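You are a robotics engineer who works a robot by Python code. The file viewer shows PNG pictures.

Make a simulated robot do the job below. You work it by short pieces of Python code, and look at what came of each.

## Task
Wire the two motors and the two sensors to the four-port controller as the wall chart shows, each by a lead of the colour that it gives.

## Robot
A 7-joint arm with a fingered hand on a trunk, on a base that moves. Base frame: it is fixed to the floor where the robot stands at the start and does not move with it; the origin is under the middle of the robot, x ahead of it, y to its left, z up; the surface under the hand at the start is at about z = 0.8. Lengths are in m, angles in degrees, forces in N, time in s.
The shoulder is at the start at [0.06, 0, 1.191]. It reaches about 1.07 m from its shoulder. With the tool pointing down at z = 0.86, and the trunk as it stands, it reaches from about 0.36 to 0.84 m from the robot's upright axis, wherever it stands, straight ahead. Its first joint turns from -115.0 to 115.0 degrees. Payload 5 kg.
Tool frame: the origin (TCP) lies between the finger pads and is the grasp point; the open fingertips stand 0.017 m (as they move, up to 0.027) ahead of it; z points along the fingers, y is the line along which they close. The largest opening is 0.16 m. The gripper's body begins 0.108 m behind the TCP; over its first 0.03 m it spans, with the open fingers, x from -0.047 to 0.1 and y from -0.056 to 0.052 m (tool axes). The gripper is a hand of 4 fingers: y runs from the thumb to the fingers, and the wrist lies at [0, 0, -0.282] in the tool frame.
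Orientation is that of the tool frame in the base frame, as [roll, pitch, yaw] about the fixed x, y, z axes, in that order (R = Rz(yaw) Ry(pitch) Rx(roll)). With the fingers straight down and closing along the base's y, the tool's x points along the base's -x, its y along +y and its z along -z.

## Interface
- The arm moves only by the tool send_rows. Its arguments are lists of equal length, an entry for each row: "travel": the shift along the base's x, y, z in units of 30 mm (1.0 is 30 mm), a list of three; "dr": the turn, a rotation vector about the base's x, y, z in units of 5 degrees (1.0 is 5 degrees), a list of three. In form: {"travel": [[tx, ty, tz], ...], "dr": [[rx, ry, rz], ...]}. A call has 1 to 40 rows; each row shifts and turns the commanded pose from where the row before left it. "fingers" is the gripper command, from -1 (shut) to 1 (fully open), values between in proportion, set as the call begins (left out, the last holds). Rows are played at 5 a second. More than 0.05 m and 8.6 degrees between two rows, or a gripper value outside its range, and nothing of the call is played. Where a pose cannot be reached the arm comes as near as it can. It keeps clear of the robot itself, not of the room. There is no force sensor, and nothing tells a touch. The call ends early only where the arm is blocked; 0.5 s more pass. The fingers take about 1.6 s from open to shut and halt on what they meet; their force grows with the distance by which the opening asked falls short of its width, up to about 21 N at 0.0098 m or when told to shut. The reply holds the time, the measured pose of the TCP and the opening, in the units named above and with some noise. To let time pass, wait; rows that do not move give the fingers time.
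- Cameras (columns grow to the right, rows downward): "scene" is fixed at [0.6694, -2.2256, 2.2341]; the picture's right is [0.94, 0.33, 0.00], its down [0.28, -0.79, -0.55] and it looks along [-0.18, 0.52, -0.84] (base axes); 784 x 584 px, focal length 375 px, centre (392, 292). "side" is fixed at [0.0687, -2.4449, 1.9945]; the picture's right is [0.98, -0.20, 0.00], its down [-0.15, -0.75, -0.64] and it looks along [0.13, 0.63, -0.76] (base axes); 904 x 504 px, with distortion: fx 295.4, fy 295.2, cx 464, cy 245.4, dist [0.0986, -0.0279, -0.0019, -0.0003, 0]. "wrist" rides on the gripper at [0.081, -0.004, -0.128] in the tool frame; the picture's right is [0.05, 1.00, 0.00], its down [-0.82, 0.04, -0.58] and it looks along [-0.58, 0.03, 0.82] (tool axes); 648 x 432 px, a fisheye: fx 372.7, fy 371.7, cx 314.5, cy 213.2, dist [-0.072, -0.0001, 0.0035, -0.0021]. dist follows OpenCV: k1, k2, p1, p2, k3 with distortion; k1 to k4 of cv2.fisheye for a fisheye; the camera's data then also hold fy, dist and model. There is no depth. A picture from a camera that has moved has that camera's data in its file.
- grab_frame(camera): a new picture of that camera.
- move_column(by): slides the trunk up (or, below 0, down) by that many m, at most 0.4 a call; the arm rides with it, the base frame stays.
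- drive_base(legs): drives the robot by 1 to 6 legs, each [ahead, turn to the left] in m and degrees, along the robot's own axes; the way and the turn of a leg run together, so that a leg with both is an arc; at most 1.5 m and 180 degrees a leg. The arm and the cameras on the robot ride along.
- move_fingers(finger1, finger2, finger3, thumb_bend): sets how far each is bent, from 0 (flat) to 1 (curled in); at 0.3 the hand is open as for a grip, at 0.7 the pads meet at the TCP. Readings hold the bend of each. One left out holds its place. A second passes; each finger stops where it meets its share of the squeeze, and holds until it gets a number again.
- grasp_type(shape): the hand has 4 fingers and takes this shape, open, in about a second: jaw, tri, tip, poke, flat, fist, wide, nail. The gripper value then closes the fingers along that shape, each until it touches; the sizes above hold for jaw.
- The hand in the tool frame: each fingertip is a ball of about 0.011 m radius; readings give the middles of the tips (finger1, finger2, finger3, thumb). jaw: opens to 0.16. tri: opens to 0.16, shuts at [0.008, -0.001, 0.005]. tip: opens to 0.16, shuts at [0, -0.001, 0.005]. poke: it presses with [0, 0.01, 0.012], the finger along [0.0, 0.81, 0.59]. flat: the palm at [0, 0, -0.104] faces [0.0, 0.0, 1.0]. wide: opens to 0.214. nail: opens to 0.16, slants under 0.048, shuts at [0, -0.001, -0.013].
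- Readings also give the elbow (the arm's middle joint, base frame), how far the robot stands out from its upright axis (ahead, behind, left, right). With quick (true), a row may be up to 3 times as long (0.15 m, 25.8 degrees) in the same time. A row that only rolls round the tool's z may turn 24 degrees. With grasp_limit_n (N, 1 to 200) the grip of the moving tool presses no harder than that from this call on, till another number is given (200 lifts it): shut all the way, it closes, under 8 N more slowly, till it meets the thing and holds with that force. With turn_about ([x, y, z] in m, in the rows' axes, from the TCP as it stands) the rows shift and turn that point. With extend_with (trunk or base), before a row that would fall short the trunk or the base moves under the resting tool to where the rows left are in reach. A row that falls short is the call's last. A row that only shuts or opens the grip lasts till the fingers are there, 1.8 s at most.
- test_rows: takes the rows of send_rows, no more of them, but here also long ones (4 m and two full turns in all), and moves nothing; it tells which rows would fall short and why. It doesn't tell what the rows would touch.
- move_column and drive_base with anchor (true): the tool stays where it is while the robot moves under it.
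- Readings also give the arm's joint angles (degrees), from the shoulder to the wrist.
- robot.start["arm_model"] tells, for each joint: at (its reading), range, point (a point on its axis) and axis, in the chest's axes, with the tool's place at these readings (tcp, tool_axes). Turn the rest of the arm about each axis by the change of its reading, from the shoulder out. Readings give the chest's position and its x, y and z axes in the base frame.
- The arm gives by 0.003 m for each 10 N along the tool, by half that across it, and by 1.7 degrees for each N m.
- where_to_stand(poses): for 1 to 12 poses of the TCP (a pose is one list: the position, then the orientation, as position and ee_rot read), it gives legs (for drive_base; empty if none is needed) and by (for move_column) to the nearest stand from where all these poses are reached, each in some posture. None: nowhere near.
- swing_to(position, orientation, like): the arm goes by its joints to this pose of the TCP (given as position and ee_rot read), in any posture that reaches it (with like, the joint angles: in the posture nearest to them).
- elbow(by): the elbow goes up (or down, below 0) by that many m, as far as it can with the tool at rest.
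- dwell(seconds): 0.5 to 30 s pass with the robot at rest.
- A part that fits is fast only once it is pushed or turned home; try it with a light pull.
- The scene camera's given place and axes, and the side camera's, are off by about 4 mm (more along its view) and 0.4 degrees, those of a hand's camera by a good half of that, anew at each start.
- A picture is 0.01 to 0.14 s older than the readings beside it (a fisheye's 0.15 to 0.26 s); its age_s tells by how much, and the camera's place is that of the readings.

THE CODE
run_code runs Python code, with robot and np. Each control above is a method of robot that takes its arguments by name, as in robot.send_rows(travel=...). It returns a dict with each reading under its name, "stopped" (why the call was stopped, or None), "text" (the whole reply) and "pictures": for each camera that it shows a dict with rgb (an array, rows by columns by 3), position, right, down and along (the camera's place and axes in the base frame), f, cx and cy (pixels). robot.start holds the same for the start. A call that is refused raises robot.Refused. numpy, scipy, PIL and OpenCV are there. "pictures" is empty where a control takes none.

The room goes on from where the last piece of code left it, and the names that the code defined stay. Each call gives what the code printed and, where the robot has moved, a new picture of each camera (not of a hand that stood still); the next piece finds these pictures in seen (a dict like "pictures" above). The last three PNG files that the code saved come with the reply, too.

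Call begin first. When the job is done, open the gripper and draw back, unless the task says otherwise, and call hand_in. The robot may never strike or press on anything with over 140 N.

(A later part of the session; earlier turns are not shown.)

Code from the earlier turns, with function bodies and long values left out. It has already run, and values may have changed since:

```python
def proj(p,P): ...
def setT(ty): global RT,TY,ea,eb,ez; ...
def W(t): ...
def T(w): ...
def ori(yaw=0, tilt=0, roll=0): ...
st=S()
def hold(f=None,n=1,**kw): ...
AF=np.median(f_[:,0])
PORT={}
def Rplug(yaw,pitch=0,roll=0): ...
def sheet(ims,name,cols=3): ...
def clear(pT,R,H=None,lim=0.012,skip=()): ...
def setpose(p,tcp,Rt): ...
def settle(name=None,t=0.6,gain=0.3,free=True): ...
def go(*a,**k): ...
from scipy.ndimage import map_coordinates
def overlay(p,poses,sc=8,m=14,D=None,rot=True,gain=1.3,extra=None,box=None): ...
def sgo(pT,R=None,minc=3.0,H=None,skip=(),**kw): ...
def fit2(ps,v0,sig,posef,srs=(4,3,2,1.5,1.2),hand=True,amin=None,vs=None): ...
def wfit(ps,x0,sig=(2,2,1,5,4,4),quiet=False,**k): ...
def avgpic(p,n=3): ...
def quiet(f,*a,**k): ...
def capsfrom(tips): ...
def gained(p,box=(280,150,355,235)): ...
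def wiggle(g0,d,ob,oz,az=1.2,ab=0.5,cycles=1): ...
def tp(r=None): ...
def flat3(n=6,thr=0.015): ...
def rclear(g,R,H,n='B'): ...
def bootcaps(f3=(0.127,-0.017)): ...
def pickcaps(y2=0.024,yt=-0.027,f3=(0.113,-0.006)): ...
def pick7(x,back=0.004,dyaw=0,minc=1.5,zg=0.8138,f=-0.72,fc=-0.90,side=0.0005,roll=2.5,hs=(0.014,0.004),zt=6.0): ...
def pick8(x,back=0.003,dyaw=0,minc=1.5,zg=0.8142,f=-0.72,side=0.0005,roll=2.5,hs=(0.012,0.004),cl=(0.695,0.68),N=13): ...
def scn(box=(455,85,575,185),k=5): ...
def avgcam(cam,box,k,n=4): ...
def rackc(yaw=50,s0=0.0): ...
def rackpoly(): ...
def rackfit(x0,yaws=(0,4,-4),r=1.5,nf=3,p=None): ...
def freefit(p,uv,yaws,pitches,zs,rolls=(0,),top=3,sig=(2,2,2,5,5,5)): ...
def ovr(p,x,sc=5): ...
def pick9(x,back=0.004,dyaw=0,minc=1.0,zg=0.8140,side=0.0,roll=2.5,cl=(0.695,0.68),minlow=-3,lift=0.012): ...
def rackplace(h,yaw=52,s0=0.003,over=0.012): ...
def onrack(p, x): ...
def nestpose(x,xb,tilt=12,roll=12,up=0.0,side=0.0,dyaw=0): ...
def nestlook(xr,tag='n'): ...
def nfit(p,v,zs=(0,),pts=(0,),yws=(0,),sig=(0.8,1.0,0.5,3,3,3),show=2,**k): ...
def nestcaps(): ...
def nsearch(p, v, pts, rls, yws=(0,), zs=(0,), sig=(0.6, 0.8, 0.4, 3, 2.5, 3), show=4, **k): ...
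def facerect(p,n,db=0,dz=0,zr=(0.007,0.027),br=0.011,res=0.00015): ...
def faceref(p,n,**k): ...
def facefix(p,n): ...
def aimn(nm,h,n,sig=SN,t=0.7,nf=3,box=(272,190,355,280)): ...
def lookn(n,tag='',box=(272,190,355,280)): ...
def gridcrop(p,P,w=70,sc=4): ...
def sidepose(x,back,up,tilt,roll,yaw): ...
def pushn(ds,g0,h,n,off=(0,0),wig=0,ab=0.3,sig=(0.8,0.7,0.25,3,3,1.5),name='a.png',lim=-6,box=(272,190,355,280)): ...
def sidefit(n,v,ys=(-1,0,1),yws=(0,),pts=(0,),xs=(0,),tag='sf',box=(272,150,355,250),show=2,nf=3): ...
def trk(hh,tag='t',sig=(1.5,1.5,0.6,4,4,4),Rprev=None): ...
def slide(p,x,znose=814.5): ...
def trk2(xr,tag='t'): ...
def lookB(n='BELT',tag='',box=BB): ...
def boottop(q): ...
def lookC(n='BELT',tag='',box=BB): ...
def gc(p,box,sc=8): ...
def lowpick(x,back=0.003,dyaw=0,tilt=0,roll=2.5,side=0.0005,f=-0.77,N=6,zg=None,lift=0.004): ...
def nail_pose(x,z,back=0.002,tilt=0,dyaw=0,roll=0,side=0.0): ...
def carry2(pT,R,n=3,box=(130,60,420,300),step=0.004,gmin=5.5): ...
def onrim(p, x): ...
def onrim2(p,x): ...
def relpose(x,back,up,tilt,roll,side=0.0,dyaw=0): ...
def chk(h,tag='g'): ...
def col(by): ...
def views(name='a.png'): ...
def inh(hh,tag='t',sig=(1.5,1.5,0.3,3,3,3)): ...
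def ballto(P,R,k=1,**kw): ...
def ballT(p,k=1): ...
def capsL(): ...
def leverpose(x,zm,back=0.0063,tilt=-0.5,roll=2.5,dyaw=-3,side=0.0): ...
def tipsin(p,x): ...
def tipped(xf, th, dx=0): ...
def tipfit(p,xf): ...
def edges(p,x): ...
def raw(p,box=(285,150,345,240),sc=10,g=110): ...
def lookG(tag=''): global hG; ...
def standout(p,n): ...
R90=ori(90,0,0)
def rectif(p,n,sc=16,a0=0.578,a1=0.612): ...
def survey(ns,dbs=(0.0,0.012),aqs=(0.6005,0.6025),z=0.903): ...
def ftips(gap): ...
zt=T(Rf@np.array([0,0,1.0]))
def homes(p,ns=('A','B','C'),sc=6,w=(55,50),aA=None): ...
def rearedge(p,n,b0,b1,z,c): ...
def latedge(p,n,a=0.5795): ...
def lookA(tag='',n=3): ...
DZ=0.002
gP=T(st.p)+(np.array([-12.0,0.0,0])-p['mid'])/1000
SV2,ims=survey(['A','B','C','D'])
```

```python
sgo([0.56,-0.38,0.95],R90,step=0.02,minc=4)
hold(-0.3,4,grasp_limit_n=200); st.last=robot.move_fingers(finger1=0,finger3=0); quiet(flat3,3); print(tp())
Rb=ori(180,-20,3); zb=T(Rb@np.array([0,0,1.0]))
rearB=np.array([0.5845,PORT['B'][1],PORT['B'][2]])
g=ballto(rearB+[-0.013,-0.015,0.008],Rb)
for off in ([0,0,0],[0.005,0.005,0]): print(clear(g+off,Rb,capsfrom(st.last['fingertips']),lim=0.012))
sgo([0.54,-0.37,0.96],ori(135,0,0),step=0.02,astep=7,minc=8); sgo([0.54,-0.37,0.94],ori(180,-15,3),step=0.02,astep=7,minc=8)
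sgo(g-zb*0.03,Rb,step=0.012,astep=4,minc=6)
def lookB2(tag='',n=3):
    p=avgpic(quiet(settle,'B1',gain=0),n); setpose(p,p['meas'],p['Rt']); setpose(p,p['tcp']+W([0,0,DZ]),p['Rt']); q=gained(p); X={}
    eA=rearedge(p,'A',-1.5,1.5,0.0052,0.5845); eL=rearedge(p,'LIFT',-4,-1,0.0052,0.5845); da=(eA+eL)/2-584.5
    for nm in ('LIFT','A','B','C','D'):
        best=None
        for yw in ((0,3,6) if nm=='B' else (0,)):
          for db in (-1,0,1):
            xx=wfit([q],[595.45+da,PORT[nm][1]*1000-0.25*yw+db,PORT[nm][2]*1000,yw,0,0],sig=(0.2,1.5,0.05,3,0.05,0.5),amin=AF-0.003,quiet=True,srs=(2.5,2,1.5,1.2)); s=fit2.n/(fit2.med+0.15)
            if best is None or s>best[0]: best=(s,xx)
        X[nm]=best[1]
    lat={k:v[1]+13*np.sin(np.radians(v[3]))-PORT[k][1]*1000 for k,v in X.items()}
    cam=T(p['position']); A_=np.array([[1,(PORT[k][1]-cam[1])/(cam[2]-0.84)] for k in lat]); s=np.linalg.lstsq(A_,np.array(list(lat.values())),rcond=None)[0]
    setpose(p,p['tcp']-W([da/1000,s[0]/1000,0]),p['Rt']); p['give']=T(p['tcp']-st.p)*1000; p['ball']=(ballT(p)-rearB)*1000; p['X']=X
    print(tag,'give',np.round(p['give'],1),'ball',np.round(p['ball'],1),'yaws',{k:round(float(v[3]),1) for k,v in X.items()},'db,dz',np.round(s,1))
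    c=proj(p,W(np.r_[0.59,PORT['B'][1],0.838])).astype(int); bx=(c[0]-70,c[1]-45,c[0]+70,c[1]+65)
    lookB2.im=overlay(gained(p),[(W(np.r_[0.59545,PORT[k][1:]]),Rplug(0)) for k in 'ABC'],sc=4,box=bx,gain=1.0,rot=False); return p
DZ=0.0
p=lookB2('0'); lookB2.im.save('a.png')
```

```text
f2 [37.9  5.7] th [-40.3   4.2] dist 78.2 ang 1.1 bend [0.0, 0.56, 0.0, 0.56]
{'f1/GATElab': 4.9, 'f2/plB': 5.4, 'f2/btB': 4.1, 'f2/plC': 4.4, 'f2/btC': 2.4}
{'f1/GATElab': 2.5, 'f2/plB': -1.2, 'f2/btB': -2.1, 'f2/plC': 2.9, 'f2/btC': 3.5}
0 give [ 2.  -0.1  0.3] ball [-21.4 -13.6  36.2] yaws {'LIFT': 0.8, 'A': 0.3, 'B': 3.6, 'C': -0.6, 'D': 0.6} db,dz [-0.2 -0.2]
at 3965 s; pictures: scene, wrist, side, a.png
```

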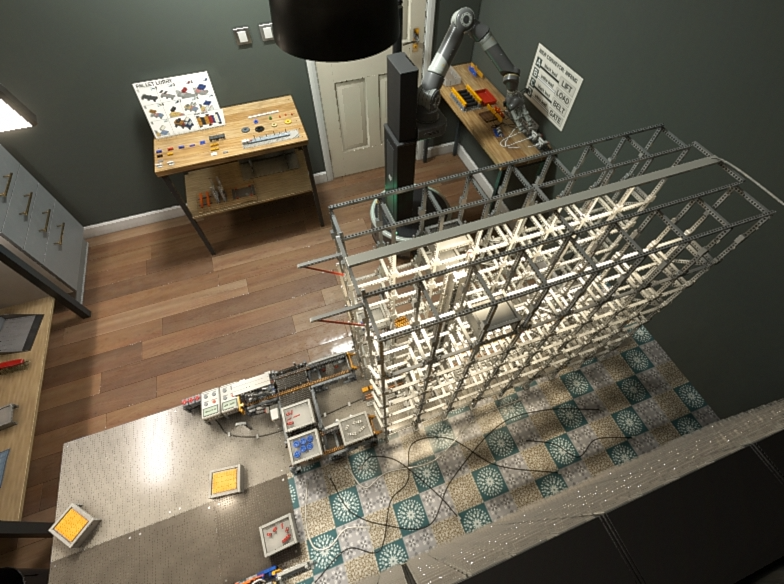

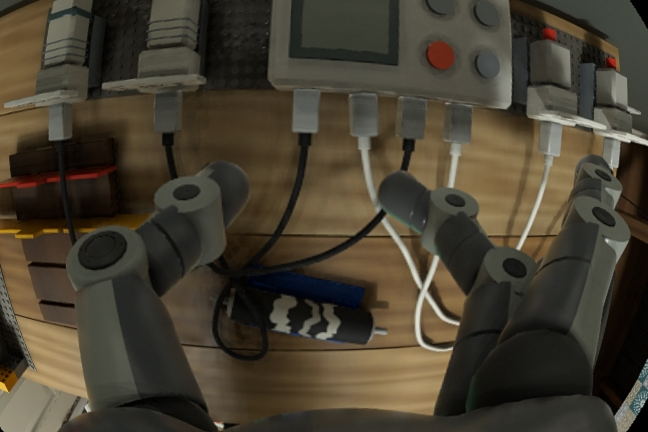

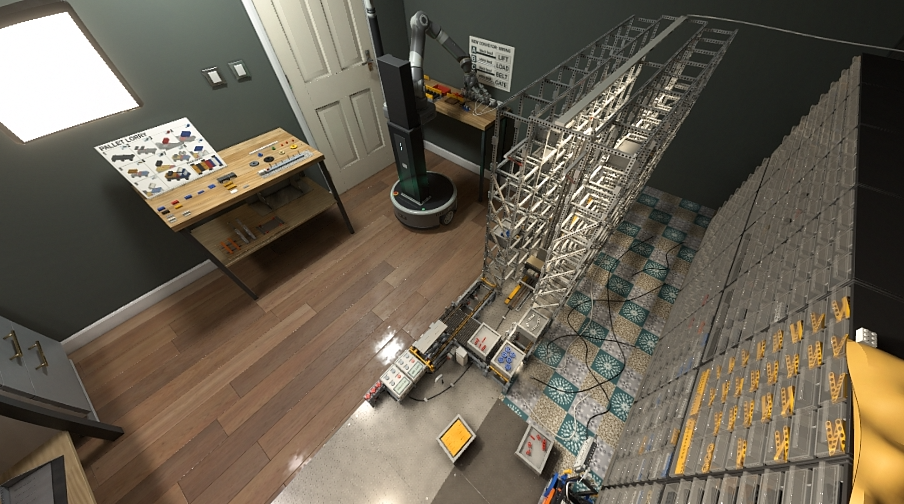

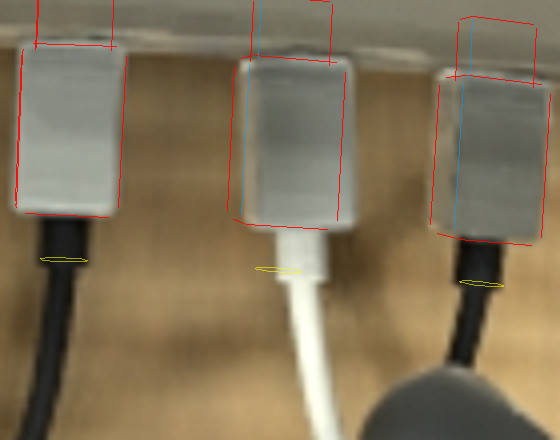

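```python
Rb=ori(180,-20,9); zb=T(Rb@np.array([0,0,1.0])); e=p['give']/1000
g=ballto(rearB+[-0.012,-0.015,0.0085],Rb)-e
print(clear(g+e+[0.005,0.005,0],Rb,capsfrom(st.last['fingertips']),lim=0.012))
sgo(g-zb*0.014,Rb,step=0.005,astep=2,minc=2); p=lookB2('1'); ims=[lookB2.im]
g=T(st.p)+(np.array([-12,-15,8.5])-p['ball'])/1000
sgo(g,Rb,step=0.002,minc=-1); p=lookB2('2'); ims.append(lookB2.im)
gB=T(st.p)+(np.array([-10.5,-14.7,8.2])-p['ball'])/1000
for k,(da,db) in enumerate(((0.5,1.0),(1.5,2.0),(2.2,3.0),(2.8,3.8))):
    go(gB+np.array([da,db,0])/1000,step=0.0007); p=lookB2(str((da,db))); ims.append(lookB2.im)
    if p['X']['B'][3]<1.0: break
sheet(ims,'a.png',3)
```

```text
{'f1/GATElab': 9.0, 'th/plLIFT': 9.8, 'th/btLIFT': 10.6, 'f2/plB': -2.0, 'f2/btB': -2.0, 'f2/plC': 2.7, 'f2/btC': 4.1}
Traceback (most recent call last):
  File "code645", line 16, in lookB2
    xx=wfit([q],[595.45+da,PORT[nm][1]*1000-0.25*yw+db,PORT[nm][2]*1000,yw,0,0],sig=(0.2,1.5,0.05,3,0.05,0.5),amin=AF-0.003,quiet=True,srs=(2.5,2,1.5,1.2)); s=fit2.n/(fit2.med+0.15)
  File "code105", line 73, in wfit
    v=fit2(ps,x0,sig,lambda p,z:(W(z[:3]/1000),Rplug(*z[3:])),**k)
  File "code105", line 62, in fit2
    r0=f(v); J=np.array([(f(v+0.02*np.eye(len(v))[i])-r0)/0.02 for i in range(len(v))]).T; w=np.ones(len(r0))
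  File "code105", line 61, in f
    return np.r_[np.concatenate(rr),(z-v0)/sig]
                 ~~~~~~~~~~~~~~^^^^
ValueError: need at least one array to concatenate
at 3967 s; pictures: scene, wrist, side
```

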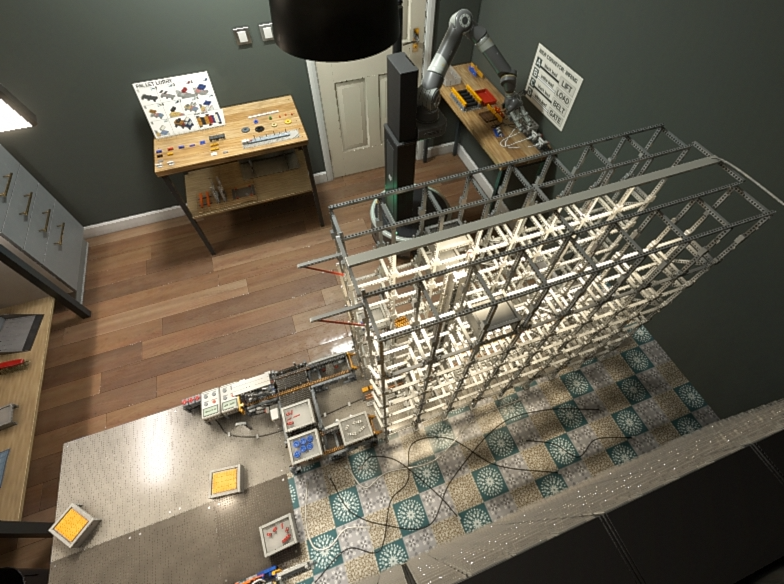

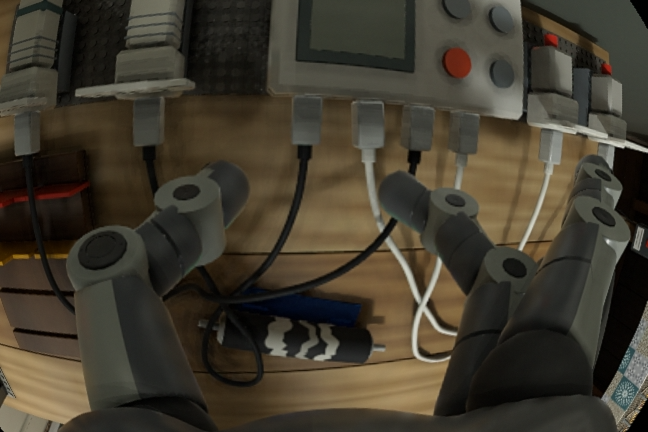

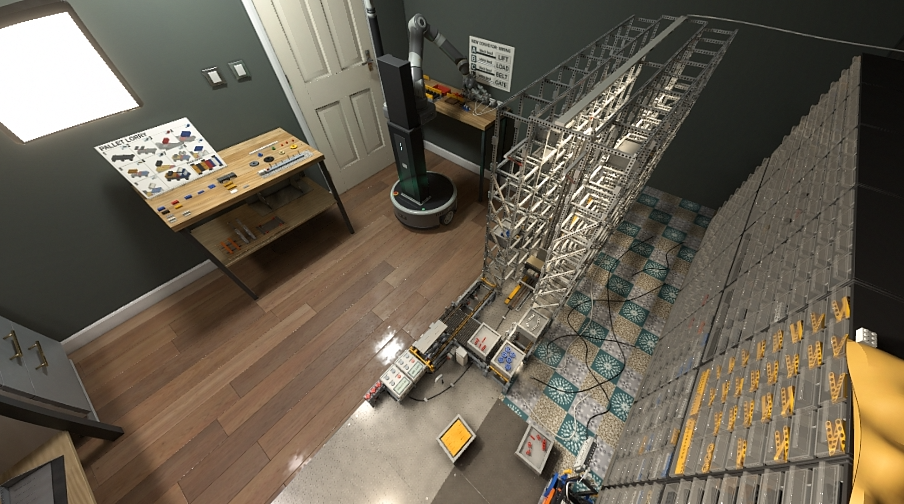

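```python
def lookB2(tag='',n=3):
    p=avgpic(quiet(settle,'B1',gain=0),n); setpose(p,p['meas'],p['Rt']); q=gained(p); X={}
    eA=rearedge(p,'A',-0.5,2.5,0.0052,0.5835); eL=rearedge(p,'LIFT',-3.5,-0.5,0.0052,0.5835); da=(eA+eL)/2-584.5
    for nm in ('LIFT','A','B','C','D'):
        best=None
        for yw in ((0,2,4) if nm=='B' else (0,)):
          for db in (-1,0,1):
            try: xx=wfit([q],[595.45+da,PORT[nm][1]*1000-0.25*yw+db,PORT[nm][2]*1000,yw,0,0],sig=(0.2,1.5,0.05,3,0.05,0.5),amin=AF-0.003,quiet=True,srs=(2.5,2,1.5,1.2)); s=fit2.n/(fit2.med+0.15)
            except Exception: continue
            if fit2.n>=8 and (best is None or s>best[0]): best=(s,xx)
        if best: X[nm]=best[1]
    lat={k:v[1]+13*np.sin(np.radians(v[3]))-PORT[k][1]*1000 for k,v in X.items()}
    cam=T(p['position']); A_=np.array([[1,(PORT[k][1]-cam[1])/(cam[2]-0.84)] for k in lat]); s=np.linalg.lstsq(A_,np.array(list(lat.values())),rcond=None)[0]
    setpose(p,p['tcp']-W([da/1000,np.clip(np.mean([lat[k] for k in 'ABC' if k in lat]),-2,2)/1000,0]),p['Rt']); p['give']=T(p['tcp']-st.p)*1000; p['ball']=(ballT(p)-rearB)*1000; p['X']=X
    print(tag,'give',np.round(p['give'],1),'ball',np.round(p['ball'],1),'yaws',{k:round(float(v[3]),1) for k,v in X.items()},'db,dz',np.round(s,1),'e %.1f %.1f'%(eA,eL))
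    c=proj(p,W(np.r_[0.59,PORT['B'][1],0.838])).astype(int); bx=(c[0]-80,c[1]-40,c[0]+75,c[1]+75)
    lookB2.im=overlay(gained(p),[(W(np.r_[0.59545,PORT[k][1:]]),Rplug(0)) for k in 'ABC'],sc=4,box=bx,gain=1.0,rot=False); return p
p=lookB2('1'); ims=[lookB2.im]
g=T(st.p)+(np.array([-12.5,-14.8,10.0])-p['ball'])/1000; print(np.round((g-T(st.p))*1000,1))
assert np.abs(g-T(st.p)).max()<0.016
sgo(g,Rb,step=0.002,minc=-1); p=lookB2('2'); ims.append(lookB2.im)
sheet(ims,'a.png',2)
```

```text
1 give [ 1.5 -0.1 -1.1] ball [-17.3 -12.9  19.9] yaws {'LIFT': 0.6, 'A': 2.0, 'B': 4.0, 'C': 0.3, 'D': 1.8} db,dz [-0.5 -1.2] e 583.7 583.5
[ 4.8 -1.9 -9.9]
clear {'f2/plB': 6.9, 'f2/btB': 5.8, 'f2/plC': 6.2, 'f2/btC': 4.7}
2 give [ 1.8  0.4 -1.1] ball [-12.2 -14.4  10. ] yaws {'LIFT': 2.4, 'A': -0.4, 'B': 4.7, 'C': -0.1, 'D': 0.3} db,dz [0.2 0.1] e 583.2 583.0
at 3969 s; pictures: scene, wrist, side, a.png
```

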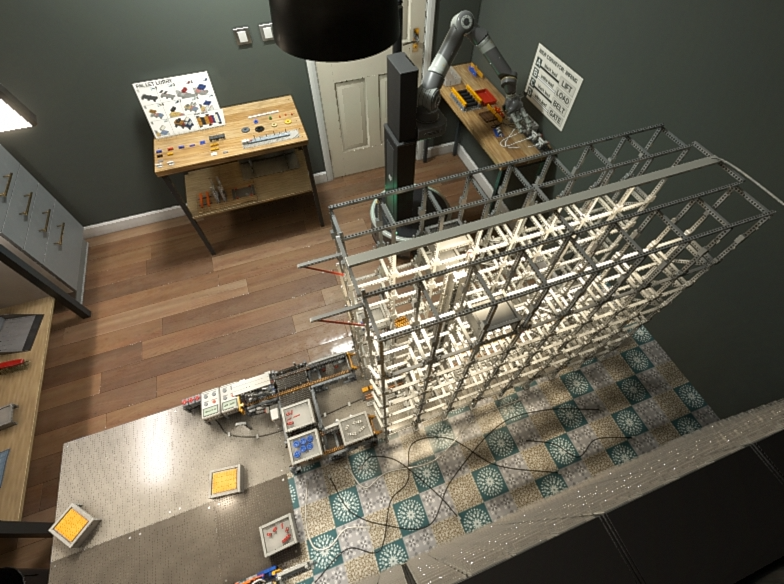

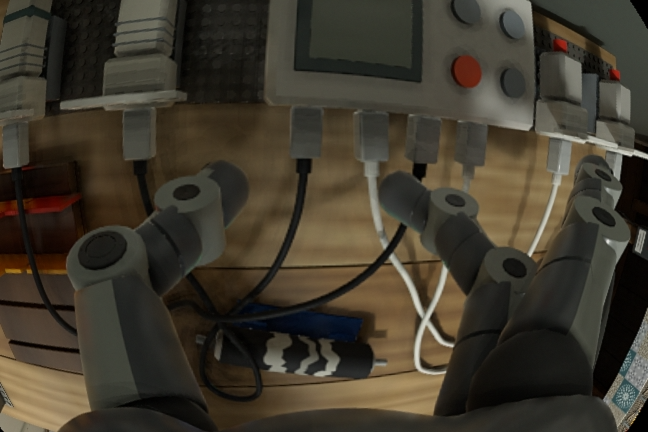

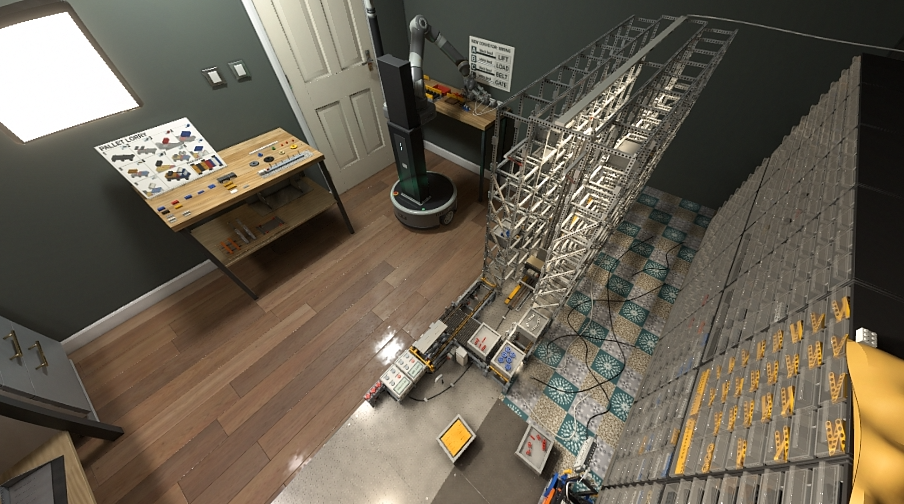

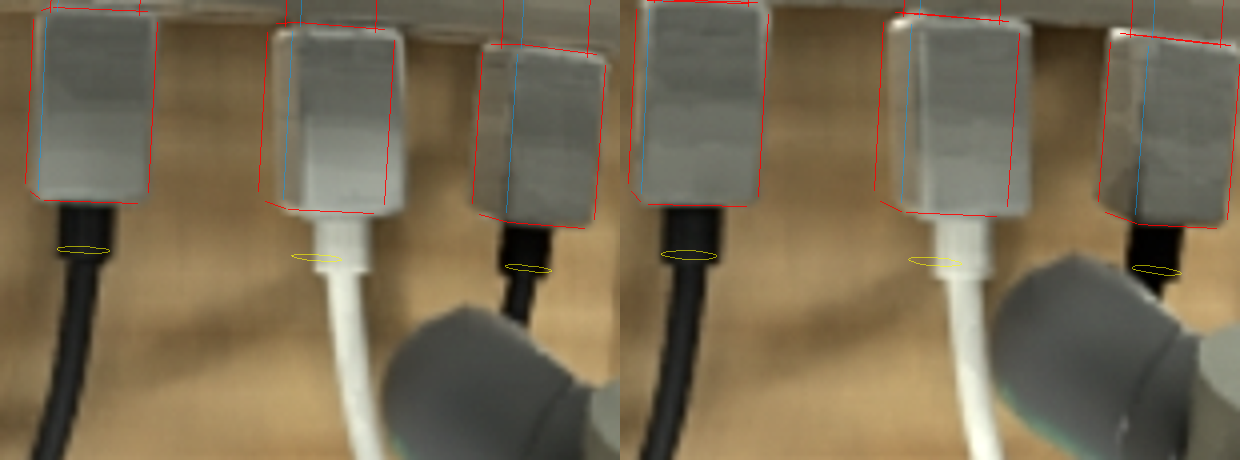

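```python
def bootB(p):
    bb=PORT['B'][1]+np.arange(-0.009,0.007,0.00005); aa=0.5820+np.linspace(-0.0012,0.0012,5)
    P=np.stack([aa[:,None]+0*bb[None],bb[None]+0*aa[:,None],PORT['B'][2]+0*aa[:,None]+0*bb[None]],-1); uv=proj(p,P@RT.T)
    pr=map_coordinates(p['rgb'][...,2].astype(float),[uv[...,1],uv[...,0]],order=3).mean(0); g=-np.gradient(pr); k=np.argmax(g); return (bb[k]-PORT['B'][1])*1000-3.0
print('boot',bootB(p))
gB=T(st.p)-p['ball']/1000; ims=[]
for P in ((-9.5,-14.3,8.2),(-8.6,-13.2,8.2),(-8.0,-12.2,8.2),(-7.5,-11.2,8.2),(-7.1,-10.2,8.2)):
    go(gB+np.array(P)/1000,step=0.0007); p=lookB2(str(P),n=2); bo=bootB(p); print('   boot %.1f'%bo,tp()); ims.append(lookB2.im)
    if bo>-0.4: break
sheet(ims,'a.png',3)
```

```text
boot -2.8000000000000775
(-9.5, -14.3, 8.2) give [ 2.8  0.7 -1.5] ball [ -8.5 -14.    7.9] yaws {'LIFT': 1.7, 'A': -0.7, 'B': 5.5, 'C': -0.3, 'D': -0.0} db,dz [-0.2 -0.5] e 584.0 583.8
   boot -2.9 f2 [37.9  5.7] th [-40.3   4.2] dist 78.2 ang 1.1 bend [0.0, 0.56, 0.0, 0.56]
(-8.6, -13.2, 8.2) give [ 2.1  0.9 -1.1] ball [ -8.2 -12.7   8.2] yaws {'LIFT': 1.5, 'A': 0.4, 'B': 6.0, 'C': -3.8, 'D': -1.0} db,dz [0.3 0.6] e 583.9 583.5
   boot -2.5 f2 [37.9  5.7] th [-40.3   4.2] dist 78.2 ang 1.1 bend [0.0, 0.56, 0.0, 0.56]
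(-8.0, -12.2, 8.2) give [ 1.9  0.8 -1.8] ball [ -8.  -11.8   7.6] yaws {'LIFT': 1.9, 'A': -1.1, 'B': 4.1, 'C': -3.2, 'D': -0.4} db,dz [ 0.5 -0.3] e 583.7 583.2
   boot -2.1 f2 [37.9  5.7] th [-40.3   4.2] dist 78.2 ang 1.1 bend [0.0, 0.56, 0.0, 0.56]
(-7.5, -11.2, 8.2) give [ 2.2 -0.8 -1.5] ball [ -7.1 -12.3   7.9] yaws {'LIFT': -0.6, 'A': 1.2, 'B': 4.3, 'C': 5.9, 'D': -0.3} db,dz [ 0.2 -1. ] e 583.8 583.7
   boot -2.1 f2 [37.9  5.7] th [-40.3   4.2] dist 78.2 ang 1.1 bend [0.0, 0.56, 0.0, 0.56]
(-7.1, -10.2, 8.2) give [ 2.1  0.1 -1.7] ball [ -7.4 -11.4   6.7] yaws {'LIFT': 0.9, 'A': 1.7, 'B': 3.6, 'C': -0.5, 'D': -0.0} db,dz [-0.1 -0.8] e 584.4 583.9
   boot -1.8 f2 [38.7  6.5] th [-40.3   4.2] dist 79.0 ang 1.7 bend [0.0, 0.56, 0.0, 0.56]
at 3977 s; pictures: scene, wrist, side, a.png
```

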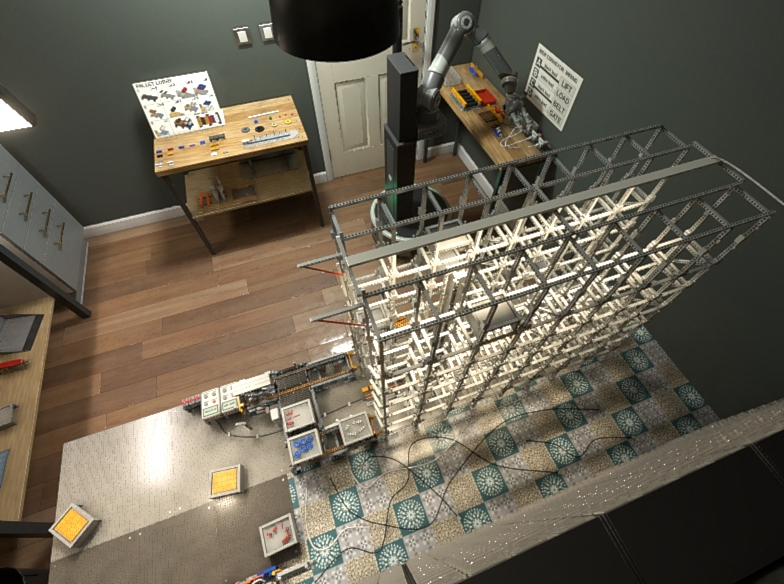

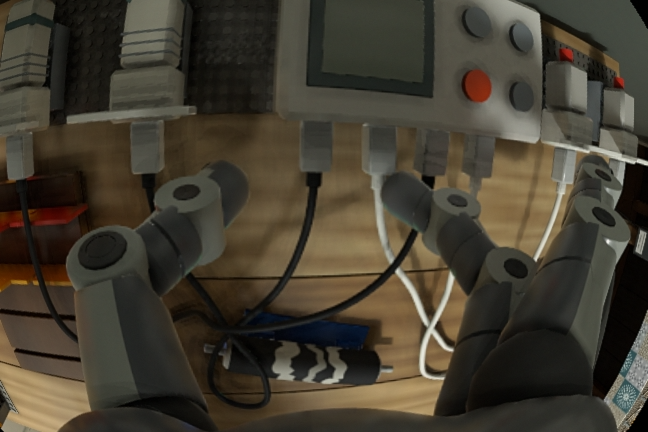

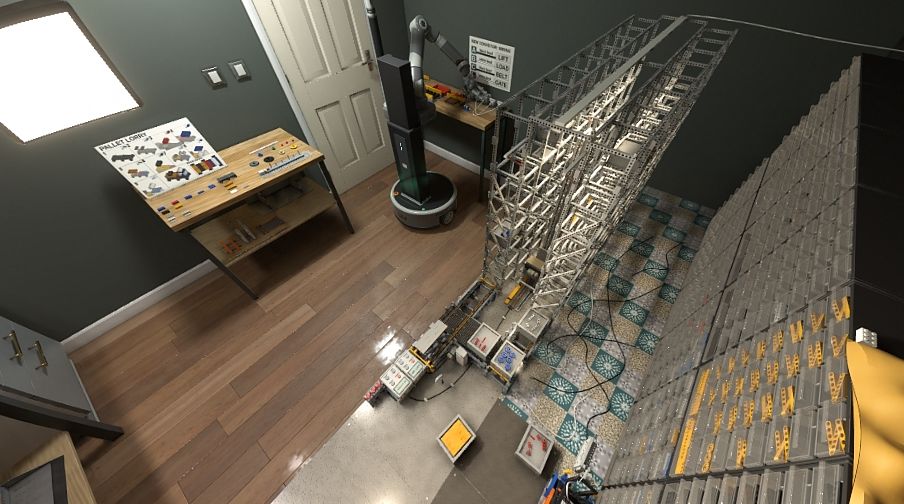

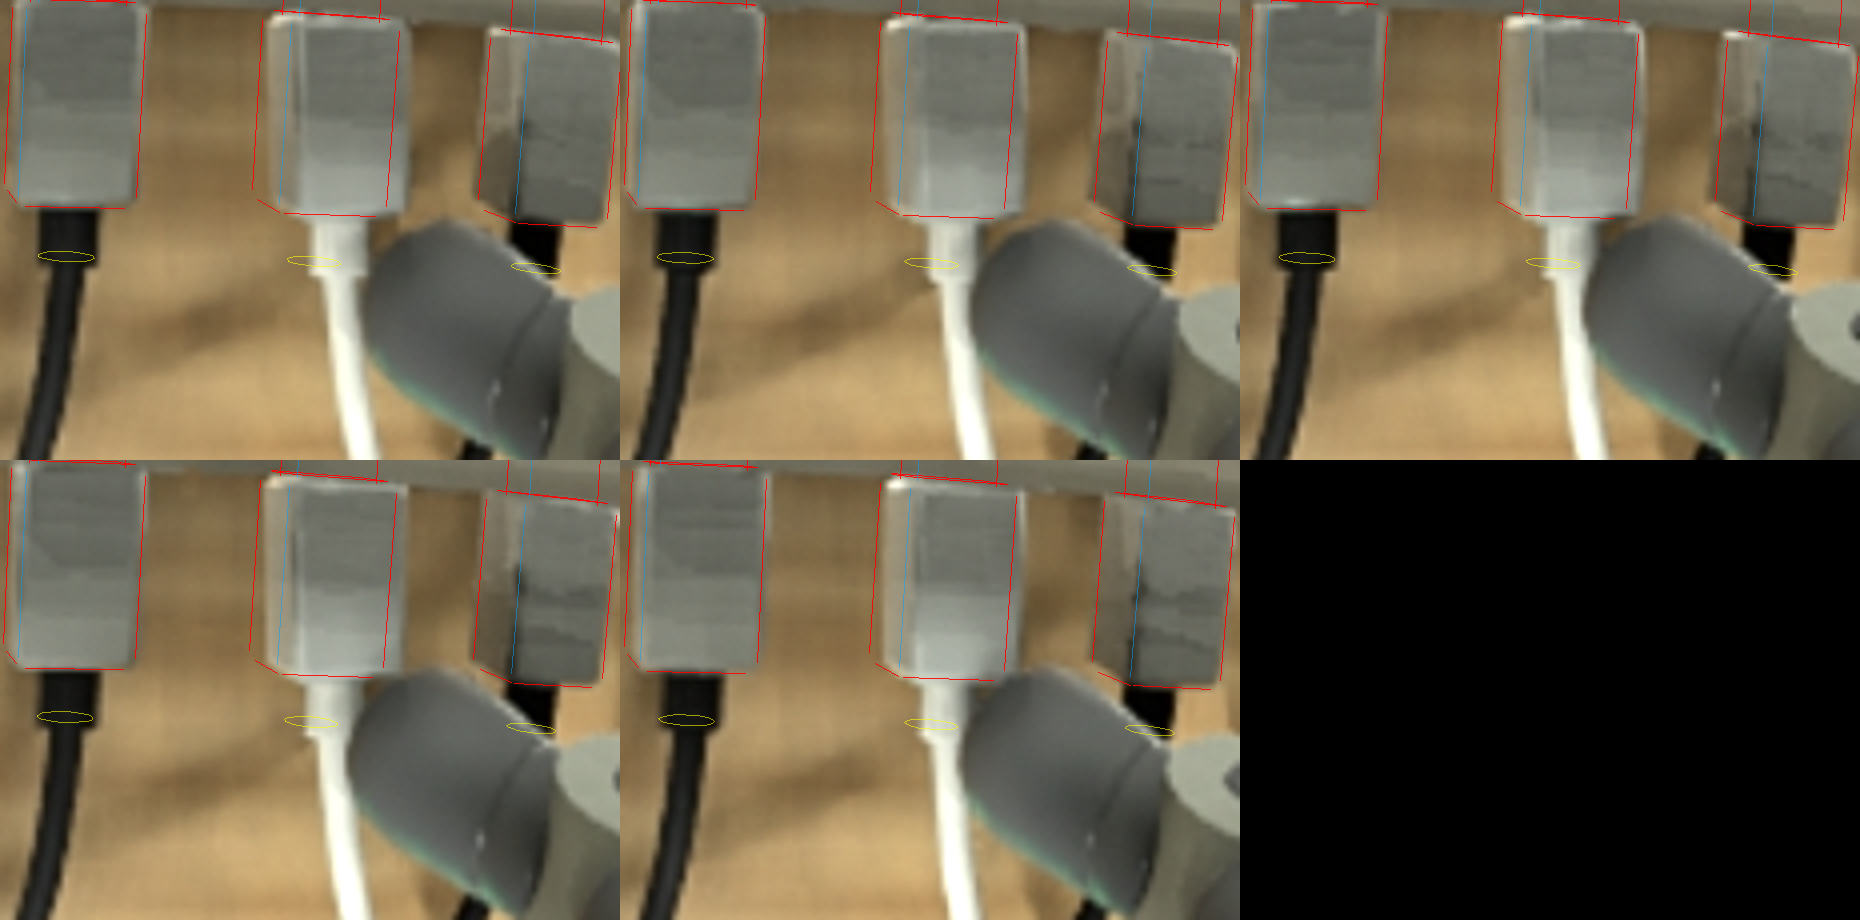

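```python
ims=[]
for P in ((-6.9,-9.3,8.6),(-6.7,-8.4,8.8),(-6.5,-7.5,9.0),(-6.3,-6.7,9.0)):
    go(gB+np.array(P)/1000,step=0.0007); p=lookB2(str(P),n=2); bo=bootB(p); print('   boot %.1f'%bo,tp()); ims.append(lookB2.im)
    if bo>-0.3: break
sheet(ims,'a.png',3)
```

```text
(-6.9, -9.3, 8.6) give [ 1.8 -0.2 -2.2] ball [ -7.3 -12.1   7.8] yaws {'LIFT': 0.2, 'A': 3.1, 'B': 2.3, 'C': -0.3, 'D': -0.3} db,dz [0.4 0.9] e 584.7 584.1
   boot -1.3 f2 [40.1  5.7] th [-40.3   4.2] dist 80.4 ang 1.1 bend [0.0, 0.56, 0.0, 0.56]
(-6.7, -8.4, 8.8) give [ 1.5  0.8 -1.8] ball [ -7.8 -10.    7.4] yaws {'LIFT': 0.5, 'A': -0.3, 'B': 4.1, 'C': -0.8, 'D': -0.8} db,dz [ 0.1 -1. ] e 583.8 583.5
   boot -0.0 f2 [39.8  6.4] th [-40.3   4.2] dist 80.1 ang 1.6 bend [0.0, 0.56, 0.0, 0.56]
at 3979 s; pictures: scene, wrist, side, a.png
```

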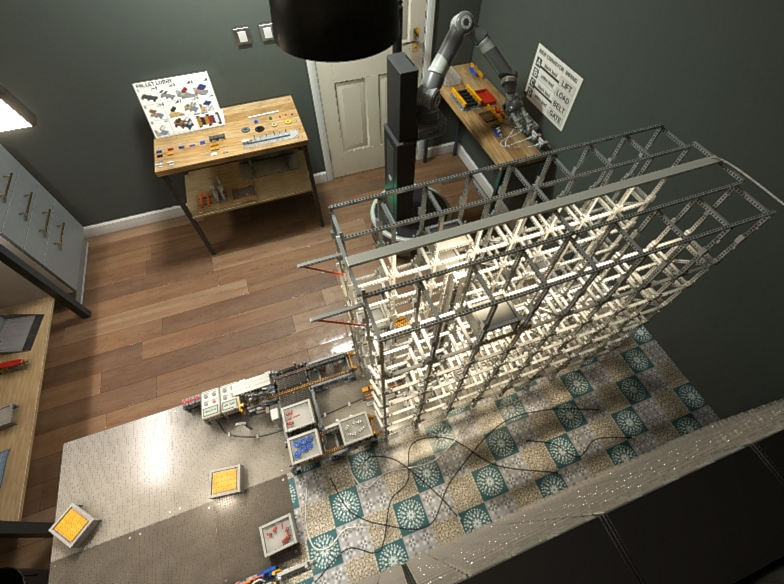

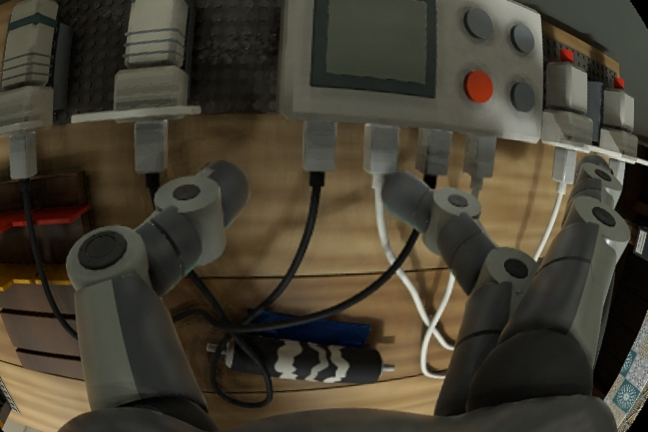

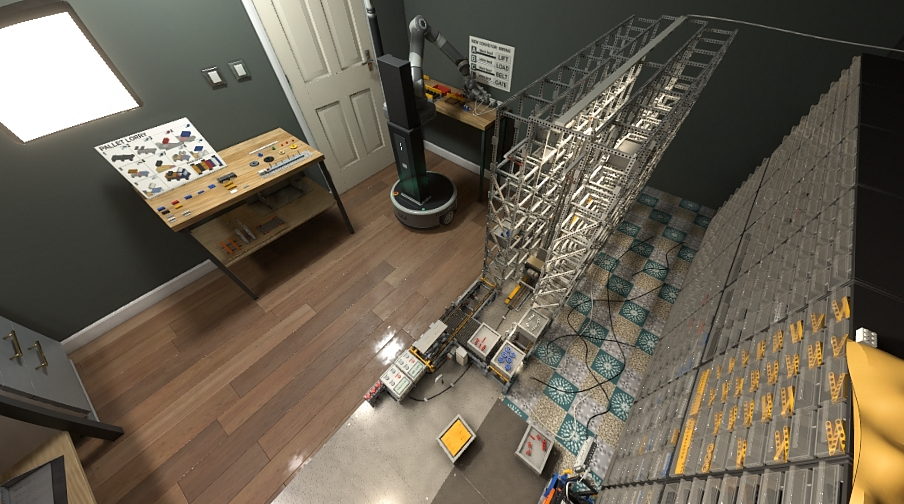

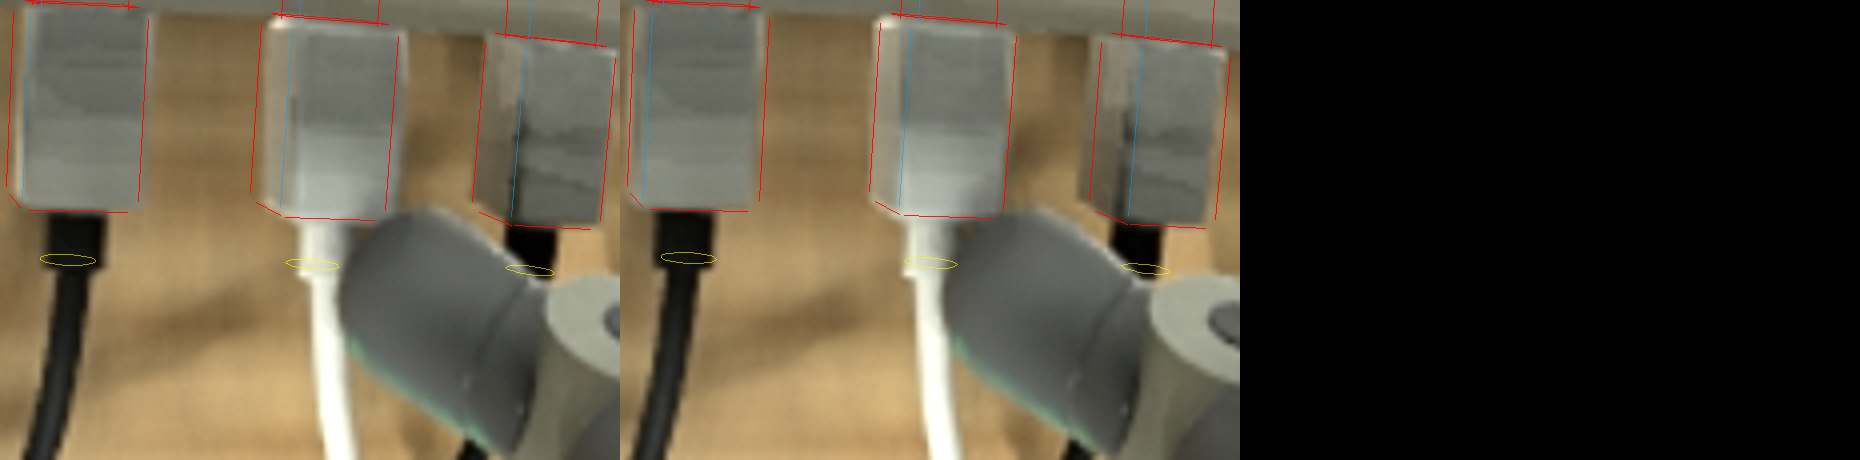

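```python
go(gB+np.array([-6.4,-7.4,9.0])/1000,step=0.0007); p=lookB2('last',n=2); print(bootB(p),latedge(p,'A',0.581),latedge(p,'C',0.581),tp()); ims=[lookB2.im]
go(gB+np.array([-9,-11.5,10.0])/1000,step=0.001); go(gB+np.array([-13,-13.5,14.0])/1000,step=0.002); go(gB+np.array([-17,-13.5,28.0])/1000,step=0.004)
p=lookB2('off',n=4); print(bootB(p),latedge(p,'A',0.581),latedge(p,'C',0.581)); ims.append(lookB2.im)
sheet(ims,'a.png',2)
```

```text
last give [ 1.3  0.9 -1.5] ball [-7.7 -8.9  8. ] yaws {'LIFT': 0.1, 'A': -0.1, 'B': 3.7, 'C': -0.9, 'D': -0.2} db,dz [-0.7 -0.8] e 584.3 583.9
0.7999999999999146 0.740524946393462 1.4585804835513696 f2 [39.8  6.4] th [-40.3   4.2] dist 80.1 ang 1.6 bend [0.0, 0.55, 0.0, 0.56]
off give [ 1.6  0.1 -0.6] ball [-18.2 -14.2  28.6] yaws {'LIFT': -1.3, 'A': -0.6, 'B': 0.9, 'C': 2.3, 'D': 1.4} db,dz [-0.1 -1. ] e 583.0 582.7
-0.15000000000009184 -0.4050669129301174 0.38024099849636145
at 3984 s; pictures: scene, wrist, side, a.png
```

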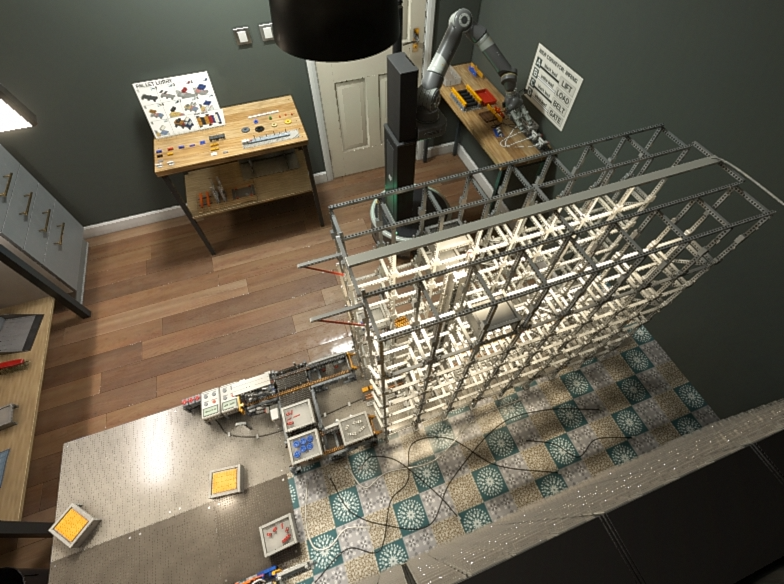

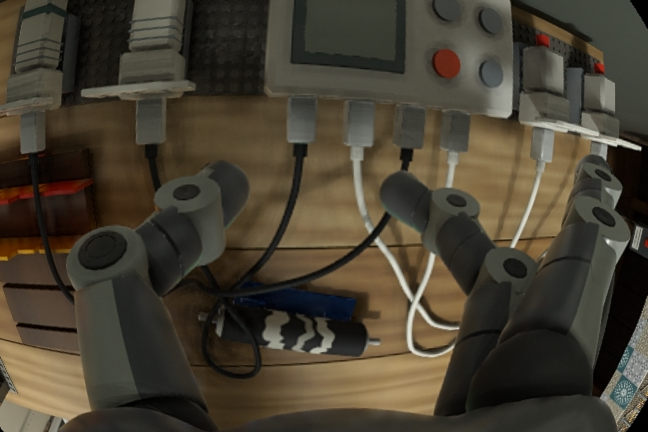

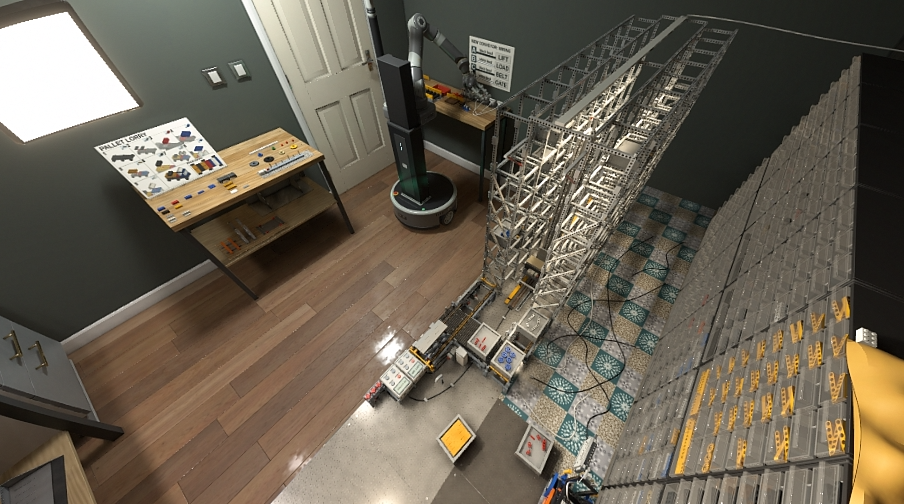

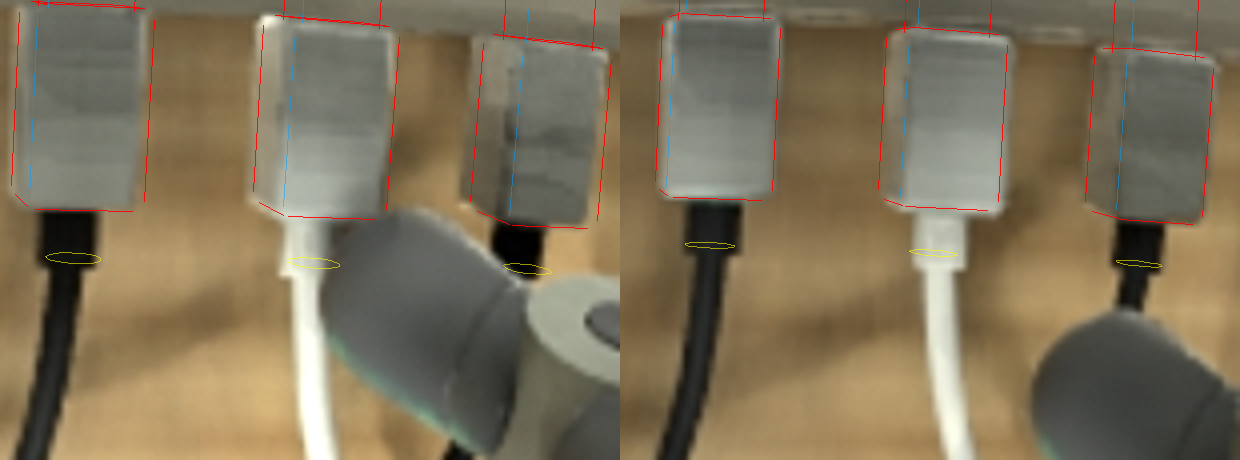

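```python
sgo(T(st.p)-zb*0.04,step=0.01,minc=3)
sgo([0.54,-0.37,0.95],ori(180,-10,3),step=0.02,astep=6,minc=6); sgo([0.54,-0.37,0.96],ori(135,0,0),step=0.02,astep=7,minc=8); sgo([0.56,-0.30,0.945],R90,step=0.02,astep=7,minc=8)
hold(0.3,4,grasp_limit_n=200)
SV3,ims=survey(['BELT','LIFT','A','B','C','D','GATE','LOAD'],dbs=(-0.02,0.0),aqs=(0.600,0.602))
sheet(ims,'a.png',4)
```

```text
BELT [ 22.6   21.86 605.88] [0.34 0.39 0.13] cam a [0.6043 0.6068 0.6048 0.6074]
LIFT [ 22.24  21.5  606.08] [0.09 0.29 0.27] cam a [0.605  0.6073 0.6056 0.6077]
A [ 21.74  21.62 605.78] [0.19 0.18 0.13] cam a [0.6053 0.6075 0.6055 0.6073]
B [ 22.41  21.8  606.13] [0.14 0.31 0.43] cam a [0.6045 0.6067 0.6049 0.607 ]
C [ 21.87  21.82 605.97] [0.18 0.29 0.2 ] cam a [0.6042 0.607  0.6053 0.6075]
D [ 21.8   21.5  606.15] [0.31 0.52 0.3 ] cam a [0.6049 0.6076 0.6061 0.6078]
GATE [   nan  21.77 606.15] [ nan 0.35 0.44] cam a [0.6056 0.6069 0.6052 0.6068]
LOAD [ 21.22  21.37 606.07] [0.61 0.37 0.29] cam a [0.6055 0.6075 0.6051 0.6076]
at 4041 s; pictures: scene, wrist, side, a.png
```

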